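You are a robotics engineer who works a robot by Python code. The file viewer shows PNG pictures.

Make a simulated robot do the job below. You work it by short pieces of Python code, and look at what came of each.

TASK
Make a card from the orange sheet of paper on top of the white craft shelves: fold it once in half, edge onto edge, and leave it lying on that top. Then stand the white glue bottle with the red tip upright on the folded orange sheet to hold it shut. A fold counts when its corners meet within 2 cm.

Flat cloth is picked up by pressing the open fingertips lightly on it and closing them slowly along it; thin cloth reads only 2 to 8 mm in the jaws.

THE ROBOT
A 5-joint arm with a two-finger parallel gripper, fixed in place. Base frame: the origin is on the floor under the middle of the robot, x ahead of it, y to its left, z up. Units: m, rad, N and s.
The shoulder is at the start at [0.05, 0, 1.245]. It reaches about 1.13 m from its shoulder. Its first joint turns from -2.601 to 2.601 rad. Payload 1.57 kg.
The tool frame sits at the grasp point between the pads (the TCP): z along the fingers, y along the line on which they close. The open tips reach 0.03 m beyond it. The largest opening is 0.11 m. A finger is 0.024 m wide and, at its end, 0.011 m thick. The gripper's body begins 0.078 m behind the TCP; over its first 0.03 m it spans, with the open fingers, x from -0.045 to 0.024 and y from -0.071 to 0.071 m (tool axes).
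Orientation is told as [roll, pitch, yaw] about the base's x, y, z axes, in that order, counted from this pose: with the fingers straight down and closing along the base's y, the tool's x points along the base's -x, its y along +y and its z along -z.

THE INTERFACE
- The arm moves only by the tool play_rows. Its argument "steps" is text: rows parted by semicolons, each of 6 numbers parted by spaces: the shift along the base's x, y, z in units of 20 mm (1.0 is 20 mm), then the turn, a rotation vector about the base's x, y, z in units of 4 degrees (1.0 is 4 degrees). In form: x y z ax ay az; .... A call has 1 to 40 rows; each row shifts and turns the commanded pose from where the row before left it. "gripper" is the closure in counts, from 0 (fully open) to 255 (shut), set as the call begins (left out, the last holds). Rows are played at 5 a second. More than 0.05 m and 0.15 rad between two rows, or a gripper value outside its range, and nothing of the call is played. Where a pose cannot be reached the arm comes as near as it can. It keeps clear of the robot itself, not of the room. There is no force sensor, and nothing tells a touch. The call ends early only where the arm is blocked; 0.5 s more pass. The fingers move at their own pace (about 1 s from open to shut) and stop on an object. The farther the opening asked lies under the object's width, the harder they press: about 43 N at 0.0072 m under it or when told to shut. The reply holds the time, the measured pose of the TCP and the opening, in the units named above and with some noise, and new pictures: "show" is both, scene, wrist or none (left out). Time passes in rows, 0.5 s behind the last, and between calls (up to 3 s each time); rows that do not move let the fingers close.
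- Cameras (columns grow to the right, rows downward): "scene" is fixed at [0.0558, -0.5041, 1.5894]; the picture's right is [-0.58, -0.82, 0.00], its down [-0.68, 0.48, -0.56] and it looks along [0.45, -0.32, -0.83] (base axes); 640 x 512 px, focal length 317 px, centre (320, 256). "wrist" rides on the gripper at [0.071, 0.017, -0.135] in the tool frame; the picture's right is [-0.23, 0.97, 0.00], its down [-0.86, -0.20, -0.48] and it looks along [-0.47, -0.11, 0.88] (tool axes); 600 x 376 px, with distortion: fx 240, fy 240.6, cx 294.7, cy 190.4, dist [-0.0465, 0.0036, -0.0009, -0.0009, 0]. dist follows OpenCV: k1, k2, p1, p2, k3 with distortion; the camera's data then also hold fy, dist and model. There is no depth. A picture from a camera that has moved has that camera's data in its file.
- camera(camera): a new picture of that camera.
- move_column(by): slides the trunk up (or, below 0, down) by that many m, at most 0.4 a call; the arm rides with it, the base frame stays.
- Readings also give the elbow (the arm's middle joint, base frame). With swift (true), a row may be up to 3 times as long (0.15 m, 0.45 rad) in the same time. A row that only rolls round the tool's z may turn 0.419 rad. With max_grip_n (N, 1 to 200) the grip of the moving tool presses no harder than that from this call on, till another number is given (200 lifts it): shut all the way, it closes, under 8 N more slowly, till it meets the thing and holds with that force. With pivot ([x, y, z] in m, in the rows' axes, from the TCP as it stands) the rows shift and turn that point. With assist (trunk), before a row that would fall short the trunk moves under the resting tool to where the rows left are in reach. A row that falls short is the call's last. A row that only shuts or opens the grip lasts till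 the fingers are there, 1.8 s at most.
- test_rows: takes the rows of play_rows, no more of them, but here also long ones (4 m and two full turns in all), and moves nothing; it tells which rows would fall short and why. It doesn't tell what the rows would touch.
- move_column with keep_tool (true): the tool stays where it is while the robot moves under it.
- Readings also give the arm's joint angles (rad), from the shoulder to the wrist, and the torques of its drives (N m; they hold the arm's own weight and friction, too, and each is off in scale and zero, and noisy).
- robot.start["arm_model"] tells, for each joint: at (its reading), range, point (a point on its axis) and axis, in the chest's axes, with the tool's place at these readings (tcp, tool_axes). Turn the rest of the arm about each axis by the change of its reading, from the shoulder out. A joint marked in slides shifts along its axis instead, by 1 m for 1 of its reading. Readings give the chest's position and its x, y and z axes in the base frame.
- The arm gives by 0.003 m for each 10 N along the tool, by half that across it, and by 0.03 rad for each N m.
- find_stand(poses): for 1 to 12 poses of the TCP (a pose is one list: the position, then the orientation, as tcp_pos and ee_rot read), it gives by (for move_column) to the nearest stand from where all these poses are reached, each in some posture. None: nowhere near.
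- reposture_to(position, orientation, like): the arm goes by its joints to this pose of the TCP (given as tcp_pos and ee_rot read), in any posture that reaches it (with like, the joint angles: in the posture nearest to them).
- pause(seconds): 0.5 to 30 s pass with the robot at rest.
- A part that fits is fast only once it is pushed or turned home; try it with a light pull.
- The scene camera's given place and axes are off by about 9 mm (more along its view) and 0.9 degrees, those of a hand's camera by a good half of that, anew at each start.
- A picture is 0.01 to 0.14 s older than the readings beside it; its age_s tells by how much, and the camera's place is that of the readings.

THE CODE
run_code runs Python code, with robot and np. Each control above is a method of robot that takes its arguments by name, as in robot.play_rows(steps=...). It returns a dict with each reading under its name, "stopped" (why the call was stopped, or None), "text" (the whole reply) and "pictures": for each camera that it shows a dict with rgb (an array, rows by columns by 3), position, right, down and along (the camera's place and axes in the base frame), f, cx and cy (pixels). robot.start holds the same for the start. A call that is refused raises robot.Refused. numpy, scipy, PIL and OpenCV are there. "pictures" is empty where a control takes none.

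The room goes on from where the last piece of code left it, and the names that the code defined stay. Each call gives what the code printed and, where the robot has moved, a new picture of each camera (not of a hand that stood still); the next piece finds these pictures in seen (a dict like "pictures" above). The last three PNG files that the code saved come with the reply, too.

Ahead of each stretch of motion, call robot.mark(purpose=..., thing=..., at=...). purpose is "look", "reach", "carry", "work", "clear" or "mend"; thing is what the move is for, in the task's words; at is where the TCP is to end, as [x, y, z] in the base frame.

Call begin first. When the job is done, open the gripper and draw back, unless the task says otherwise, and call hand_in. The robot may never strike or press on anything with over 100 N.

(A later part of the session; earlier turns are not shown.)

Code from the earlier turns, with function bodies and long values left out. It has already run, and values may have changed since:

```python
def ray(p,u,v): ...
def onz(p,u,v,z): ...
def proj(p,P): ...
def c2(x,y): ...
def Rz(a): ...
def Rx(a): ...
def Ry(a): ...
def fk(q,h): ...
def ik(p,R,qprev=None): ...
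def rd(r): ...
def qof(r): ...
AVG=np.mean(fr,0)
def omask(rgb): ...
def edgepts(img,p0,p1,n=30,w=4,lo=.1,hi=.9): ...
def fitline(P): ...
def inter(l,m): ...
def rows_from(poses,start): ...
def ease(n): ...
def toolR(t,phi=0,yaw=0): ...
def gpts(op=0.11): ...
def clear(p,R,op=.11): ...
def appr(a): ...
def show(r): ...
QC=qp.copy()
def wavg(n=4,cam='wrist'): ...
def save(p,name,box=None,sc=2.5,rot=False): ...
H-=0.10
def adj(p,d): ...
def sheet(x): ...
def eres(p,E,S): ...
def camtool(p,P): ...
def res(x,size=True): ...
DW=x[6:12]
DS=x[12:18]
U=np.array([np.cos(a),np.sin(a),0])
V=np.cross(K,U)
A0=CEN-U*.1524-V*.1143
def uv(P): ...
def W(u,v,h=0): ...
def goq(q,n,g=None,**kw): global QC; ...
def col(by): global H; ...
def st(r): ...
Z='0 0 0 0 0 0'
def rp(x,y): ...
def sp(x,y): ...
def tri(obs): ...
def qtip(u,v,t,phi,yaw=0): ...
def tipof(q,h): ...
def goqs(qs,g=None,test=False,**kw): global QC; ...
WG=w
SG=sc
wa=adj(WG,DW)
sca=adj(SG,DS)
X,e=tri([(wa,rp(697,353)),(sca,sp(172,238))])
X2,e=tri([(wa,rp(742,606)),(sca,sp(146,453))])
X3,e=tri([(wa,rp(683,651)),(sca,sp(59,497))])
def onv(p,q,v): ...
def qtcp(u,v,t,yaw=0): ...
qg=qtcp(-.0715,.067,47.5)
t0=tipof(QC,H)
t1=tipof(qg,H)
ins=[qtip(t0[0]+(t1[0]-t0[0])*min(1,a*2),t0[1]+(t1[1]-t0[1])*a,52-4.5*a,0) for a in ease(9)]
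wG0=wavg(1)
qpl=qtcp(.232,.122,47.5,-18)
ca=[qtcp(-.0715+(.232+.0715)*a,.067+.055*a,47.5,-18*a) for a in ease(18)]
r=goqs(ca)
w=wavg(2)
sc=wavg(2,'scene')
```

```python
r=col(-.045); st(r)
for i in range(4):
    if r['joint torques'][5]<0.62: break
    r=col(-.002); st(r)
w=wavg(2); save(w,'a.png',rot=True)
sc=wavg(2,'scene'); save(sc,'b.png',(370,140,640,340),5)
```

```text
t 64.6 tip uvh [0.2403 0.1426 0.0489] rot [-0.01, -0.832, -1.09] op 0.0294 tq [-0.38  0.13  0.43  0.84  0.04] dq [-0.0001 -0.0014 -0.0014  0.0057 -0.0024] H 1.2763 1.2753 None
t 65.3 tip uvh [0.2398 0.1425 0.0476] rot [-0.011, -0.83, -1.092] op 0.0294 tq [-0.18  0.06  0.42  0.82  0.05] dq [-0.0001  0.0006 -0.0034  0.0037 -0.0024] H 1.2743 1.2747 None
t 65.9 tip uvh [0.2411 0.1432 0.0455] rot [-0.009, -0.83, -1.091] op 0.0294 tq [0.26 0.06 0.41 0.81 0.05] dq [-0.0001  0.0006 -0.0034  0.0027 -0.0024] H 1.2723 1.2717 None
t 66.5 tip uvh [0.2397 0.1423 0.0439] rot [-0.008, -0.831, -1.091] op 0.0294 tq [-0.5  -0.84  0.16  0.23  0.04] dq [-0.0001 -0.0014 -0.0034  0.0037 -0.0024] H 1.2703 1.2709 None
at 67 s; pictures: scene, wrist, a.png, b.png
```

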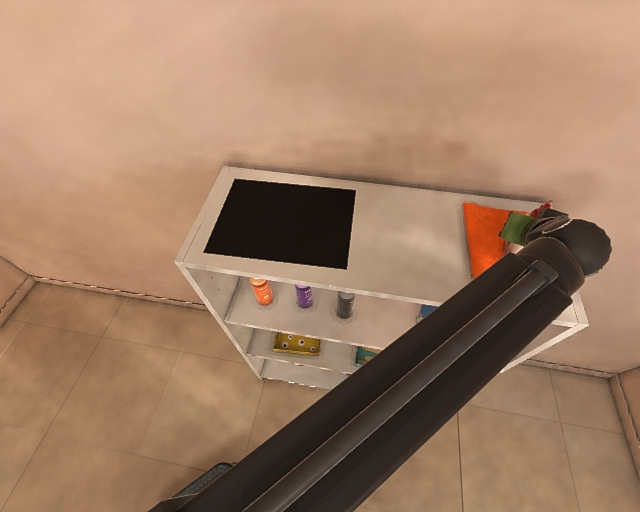

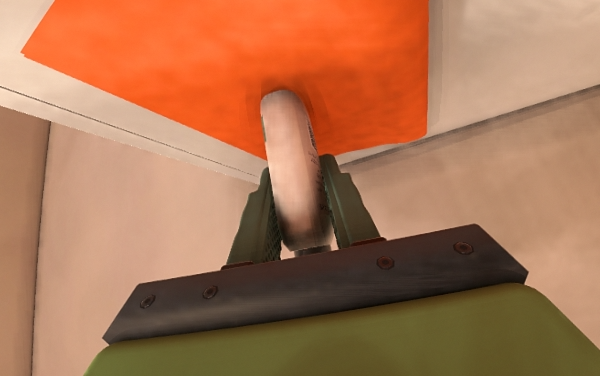

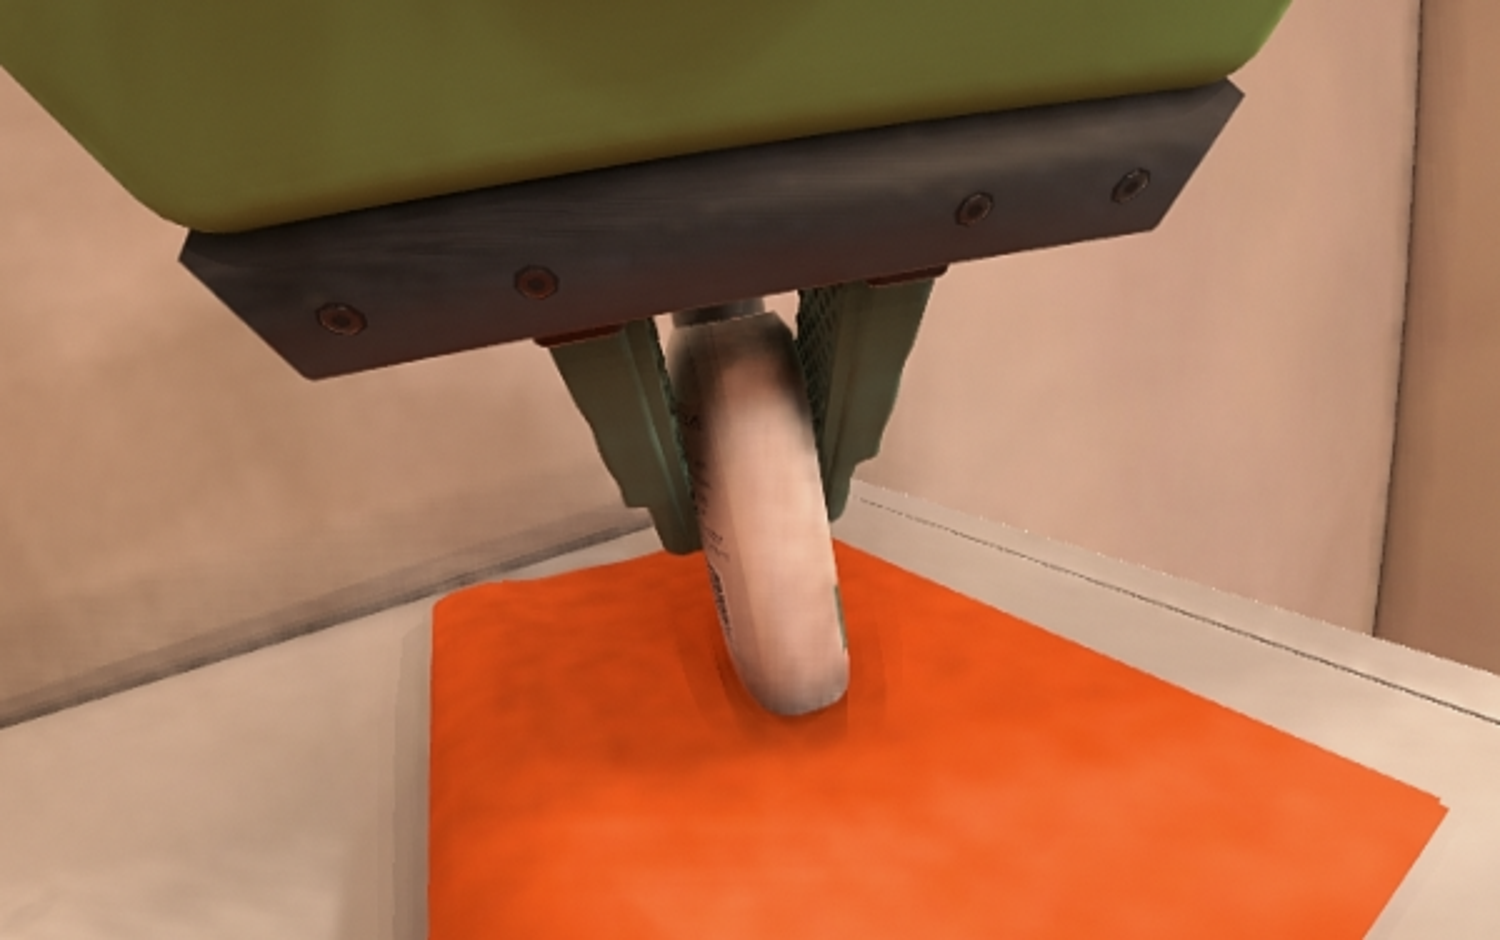

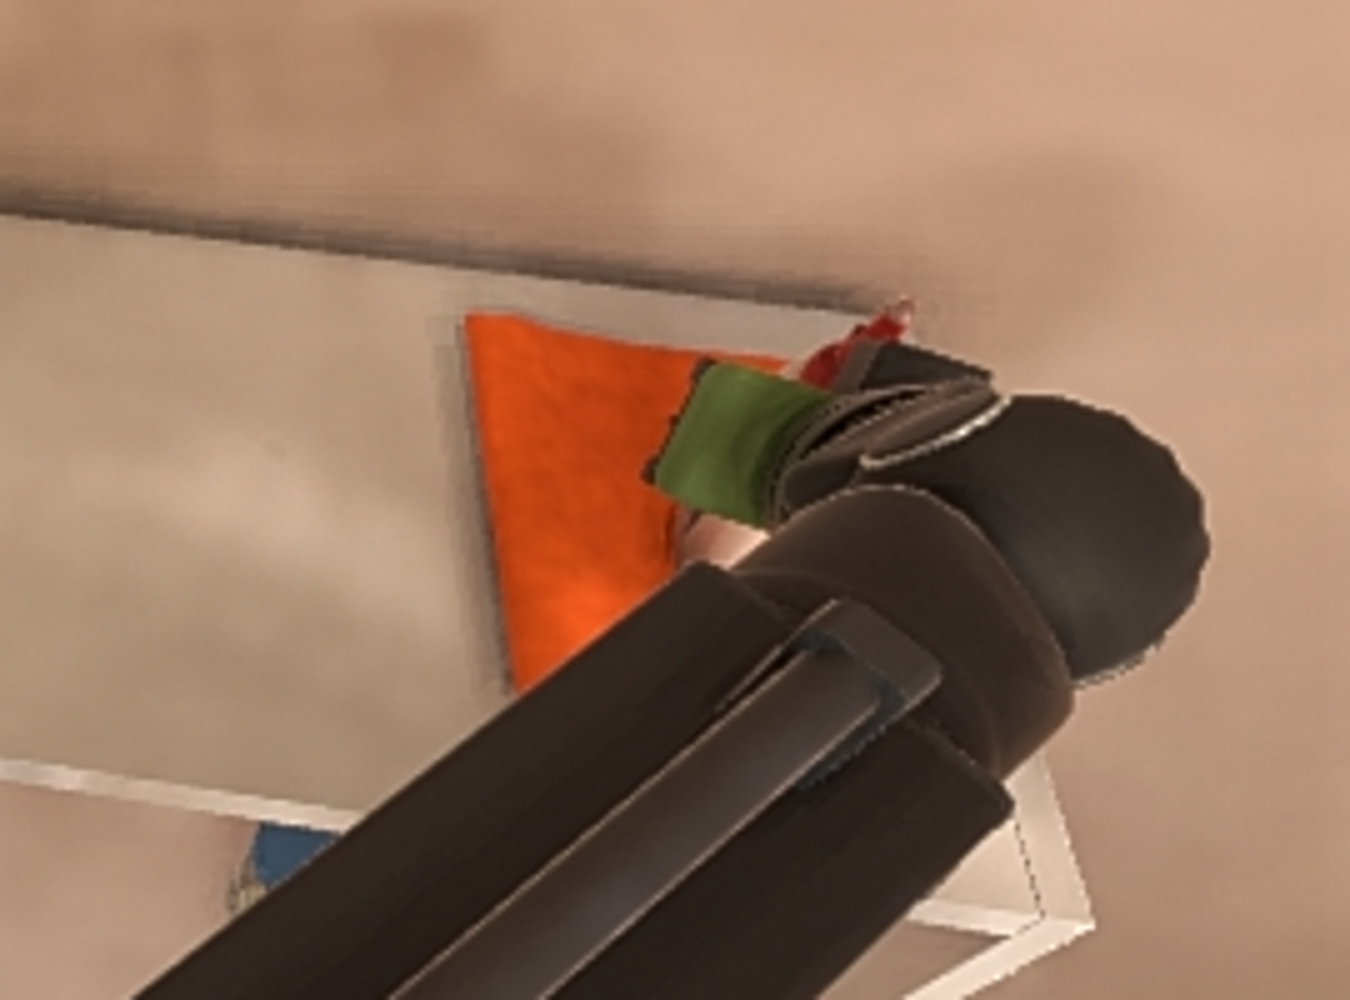

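```python
dirn=Rz(np.radians(-18))@V
pend=fk(QC,H)[0]-.2*dirn
robot.mark(purpose='clear',thing='white glue bottle on the folded orange sheet',at=[float(x) for x in pend])
r=robot.play_rows(steps=';'.join([Z]*2),gripper=130); st(r)
w=wavg(2); save(w,'a.png',rot=True)
```

```text
t 67.3 tip uvh [0.2401 0.1415 0.0422] rot [-0.004, -0.827, -1.095] op 0.0535 tq [-0.44  0.15  0.38  0.75  0.01] dq [-0.0001  0.0006 -0.0034  0.0007 -0.0004] H 1.2703 1.2707 None
at 67 s; pictures: scene, wrist, a.png
```

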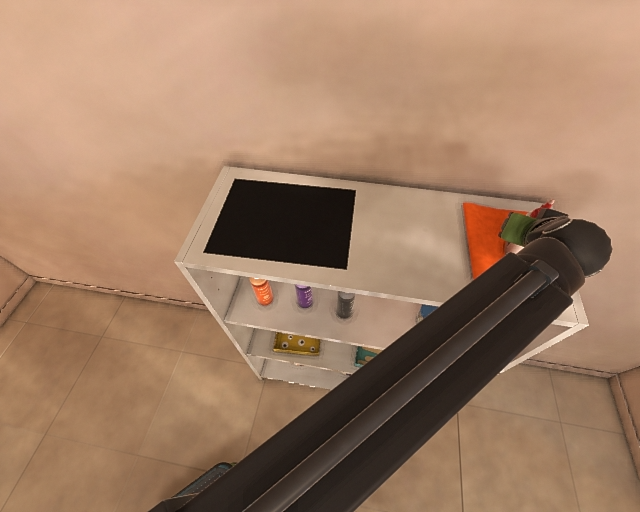

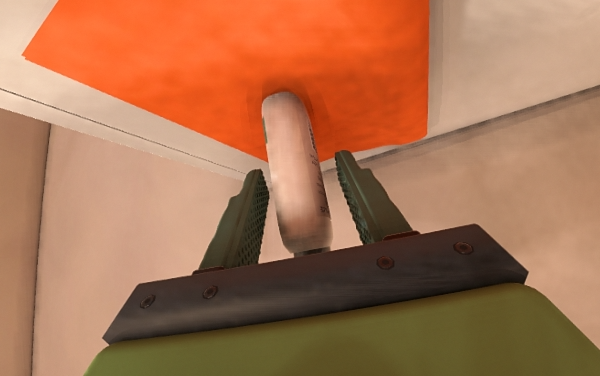

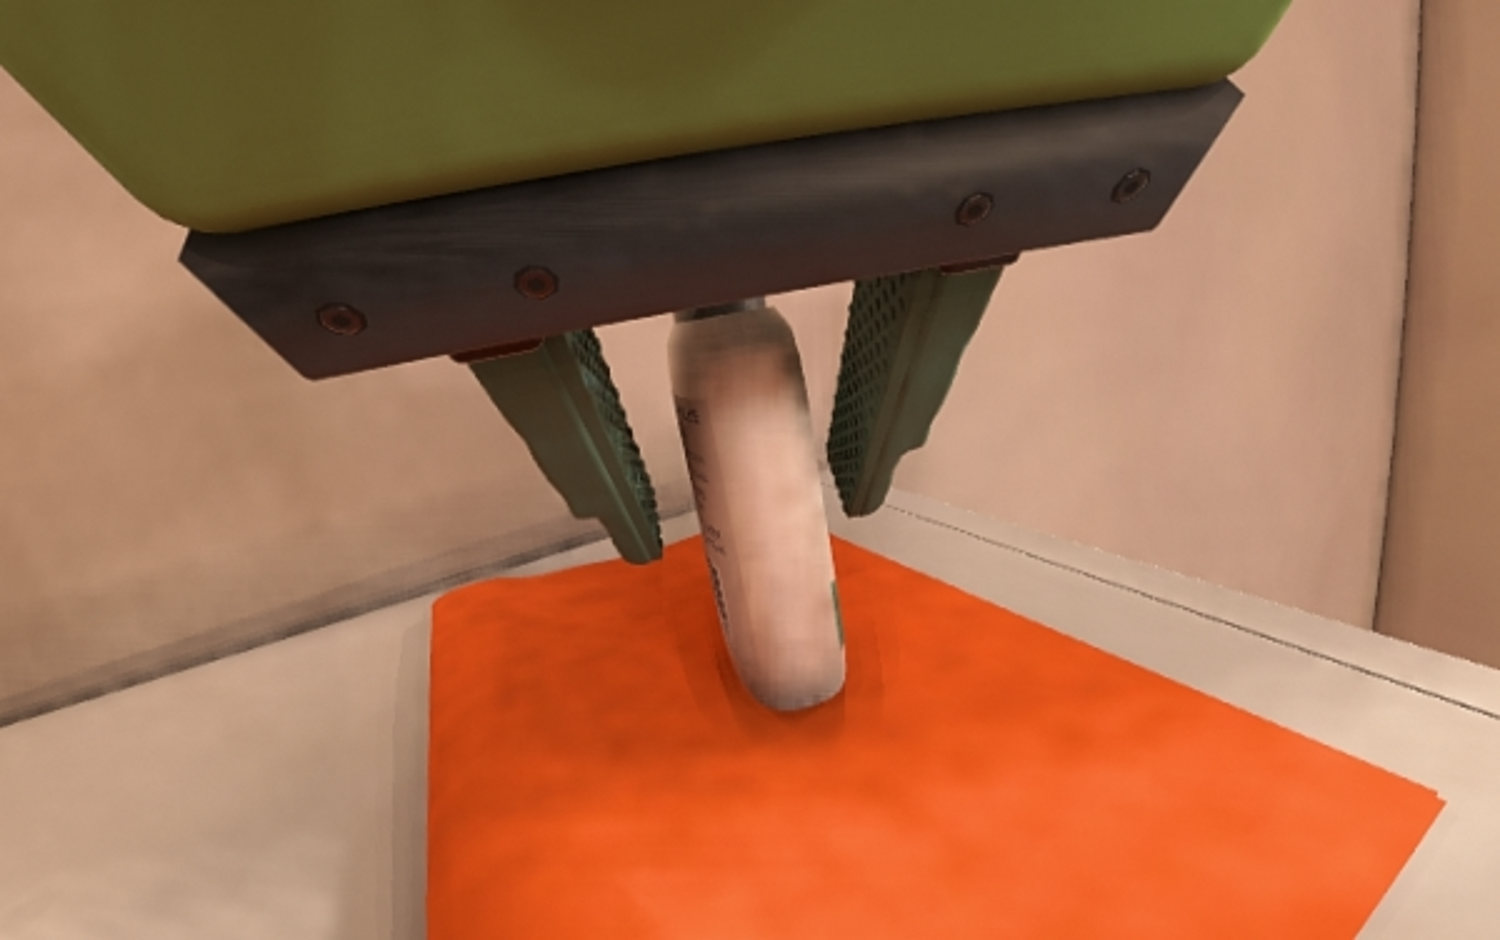

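```python
du,dv=dirn@U,dirn@V
out=[qtcp(.232-.24*a*du-.03*a**3,.122-.24*a*dv,47.5+3*a,-18) for a in ease(14)]
robot.mark(purpose='clear',thing='white glue bottle on the folded orange sheet',at=[float(x) for x in fk(out[-1],H)[0]])
r=goqs(out,g=0); st(r)
w=wavg(4); save(w,'a.png',rot=True)
sc=wavg(6,'scene'); save(sc,'b.png',(440,170,600,330),6.5)
```

```text
t 70.6 tip uvh [ 0.1372 -0.0842  0.0542] rot [-0.002, -0.879, -1.092] op 0.1094 tq [-0.5  -0.22  0.51  0.63  0.05] dq [ 0.0018  0.001   0.0017 -0.0033 -0.0034] H 1.2703 1.271 None
at 71 s; pictures: scene, wrist, a.png, b.png
```

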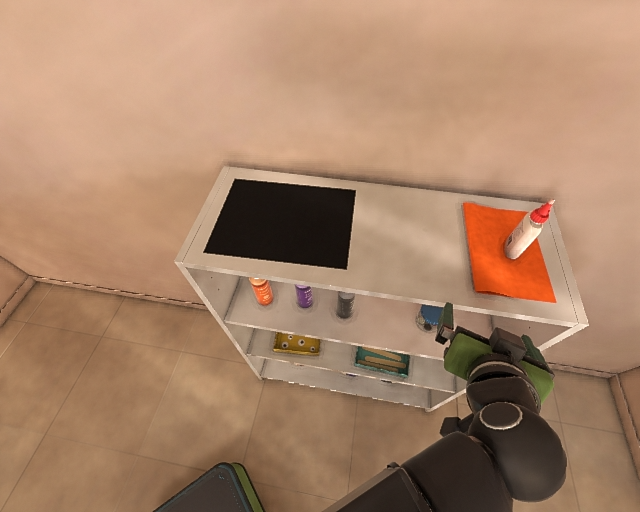

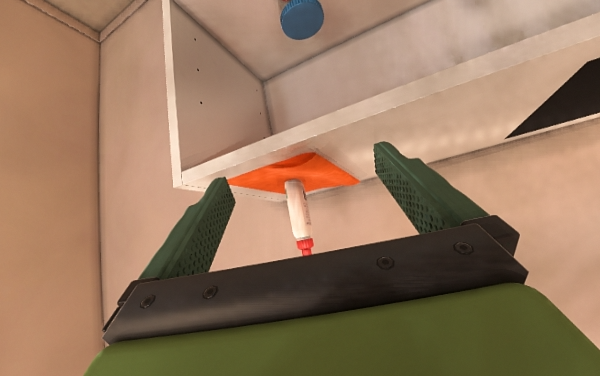

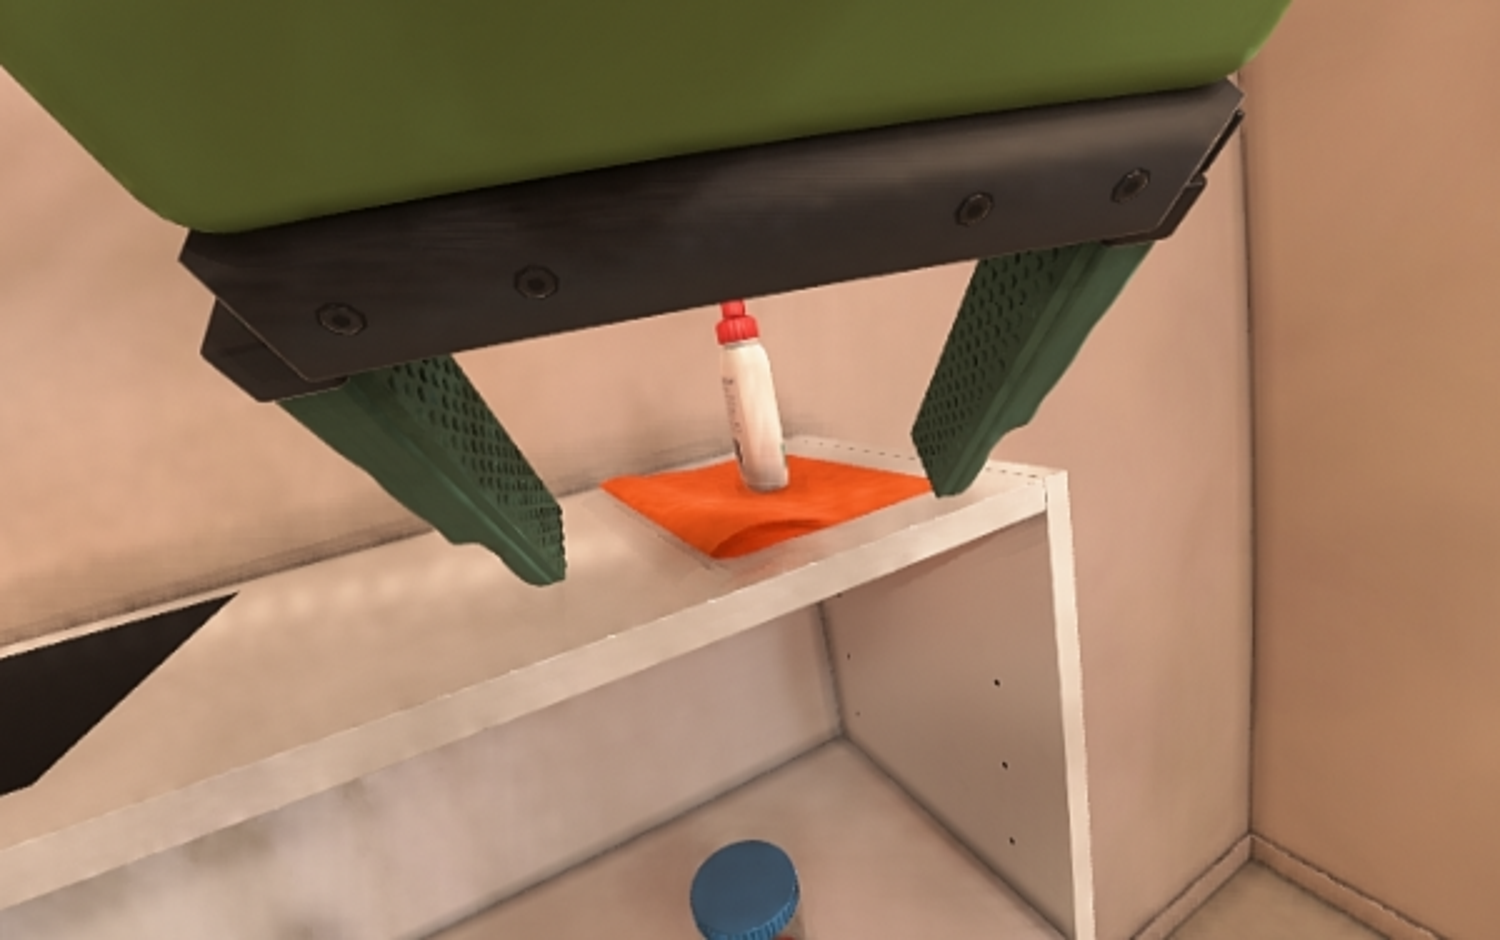

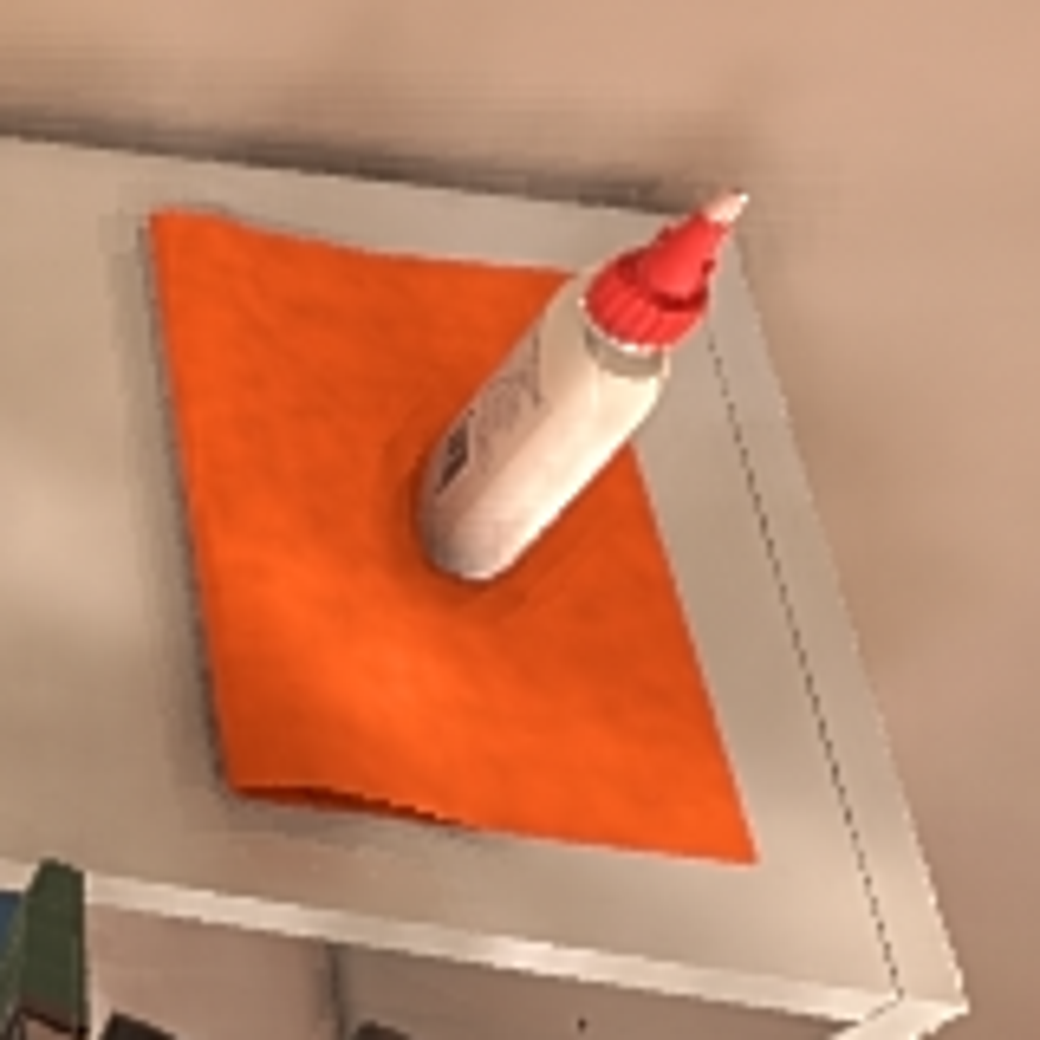

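```python
s1=sc; robot.pause(seconds=3)
s2=wavg(6,'scene'); w2=wavg(4)
def red(p,box):
    a=p['rgb'][box[1]:box[3],box[0]:box[2]]; m=(a[...,0]>150)&(a[...,1]<.36*a[...,0])&(a[...,2]>.8*a[...,1])
    y,x=np.nonzero(m); return np.array([x.mean()+box[0],y.mean()+box[1]])
print('cap px before/after',red(s1,(525,195,560,228)),red(s2,(525,195,560,228)))
sca=adj(s2,DS); wa=adj(w2,DW)
def sq(x,y): return (440+x/6.5-.5,170+y/6.5-.5)
print('card corners',uv(np.array([onz(sca,*sq(*q),1.0471) for q in[(232,795),(758,863),(152,214)]])))
X,e=tri([(wa,rp(737,329)),(sca,sq(647,295))]); print('cap',uv(X),e)
X2,e=tri([(wa,rp(770,491)),(sca,sq(462,574))]); print('base front',uv(X2),e)
print('black sheet change',np.abs(s2['rgb'][175:272,200:358].mean(2)/s2['rgb'][175:272,200:358].mean()-AVG[175:272,200:358].mean(2)/AVG[175:272,200:358].mean()).mean())
save(w2,'a.png',(215,135,375,265),8,rot=True)
```

```text
cap px before/after [540.5954 214.0289] [540.6821 214.052 ]
card corners [[0.1492 0.0066 0.0006]
 [0.297  0.0088 0.0006]
 [0.1447 0.2435 0.0006]]
cap [[0.2345 0.1241 0.1066]] [np.float64(1.1), np.float64(1.1)]
base front [[0.2271 0.098  0.0028]] [np.float64(0.3), np.float64(0.3)]
black sheet change 0.035838175241407894
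at 74 s; pictures: scene, wrist, a.png
```

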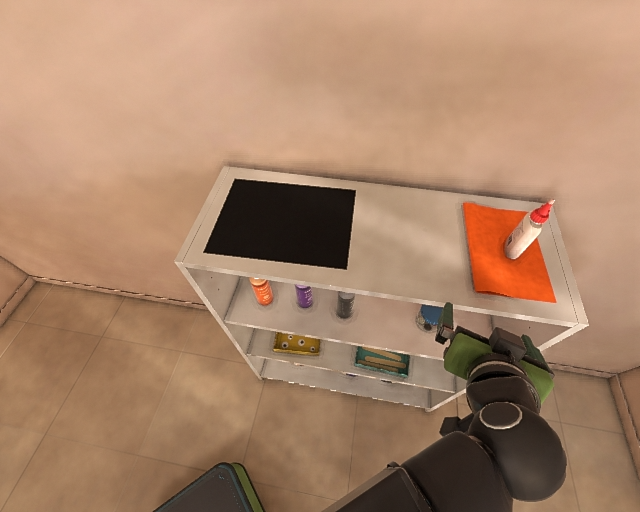

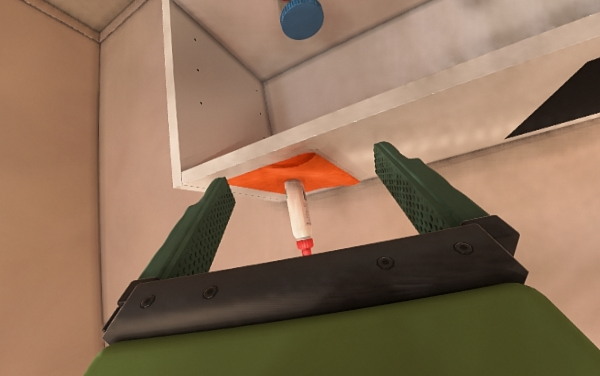

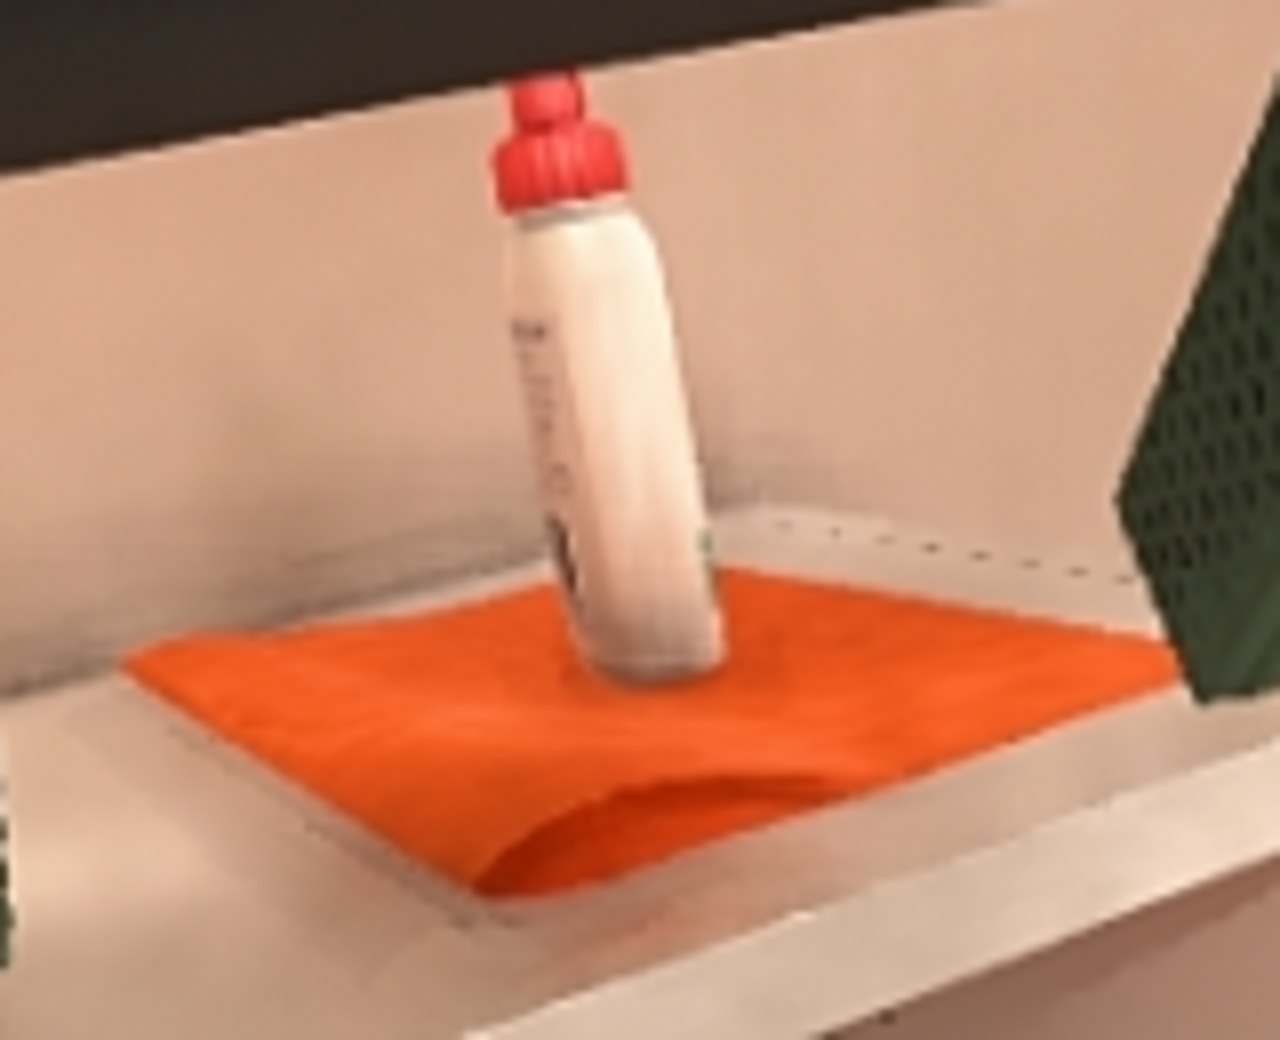

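Request:
hand_in()

```text
Handed in.
```

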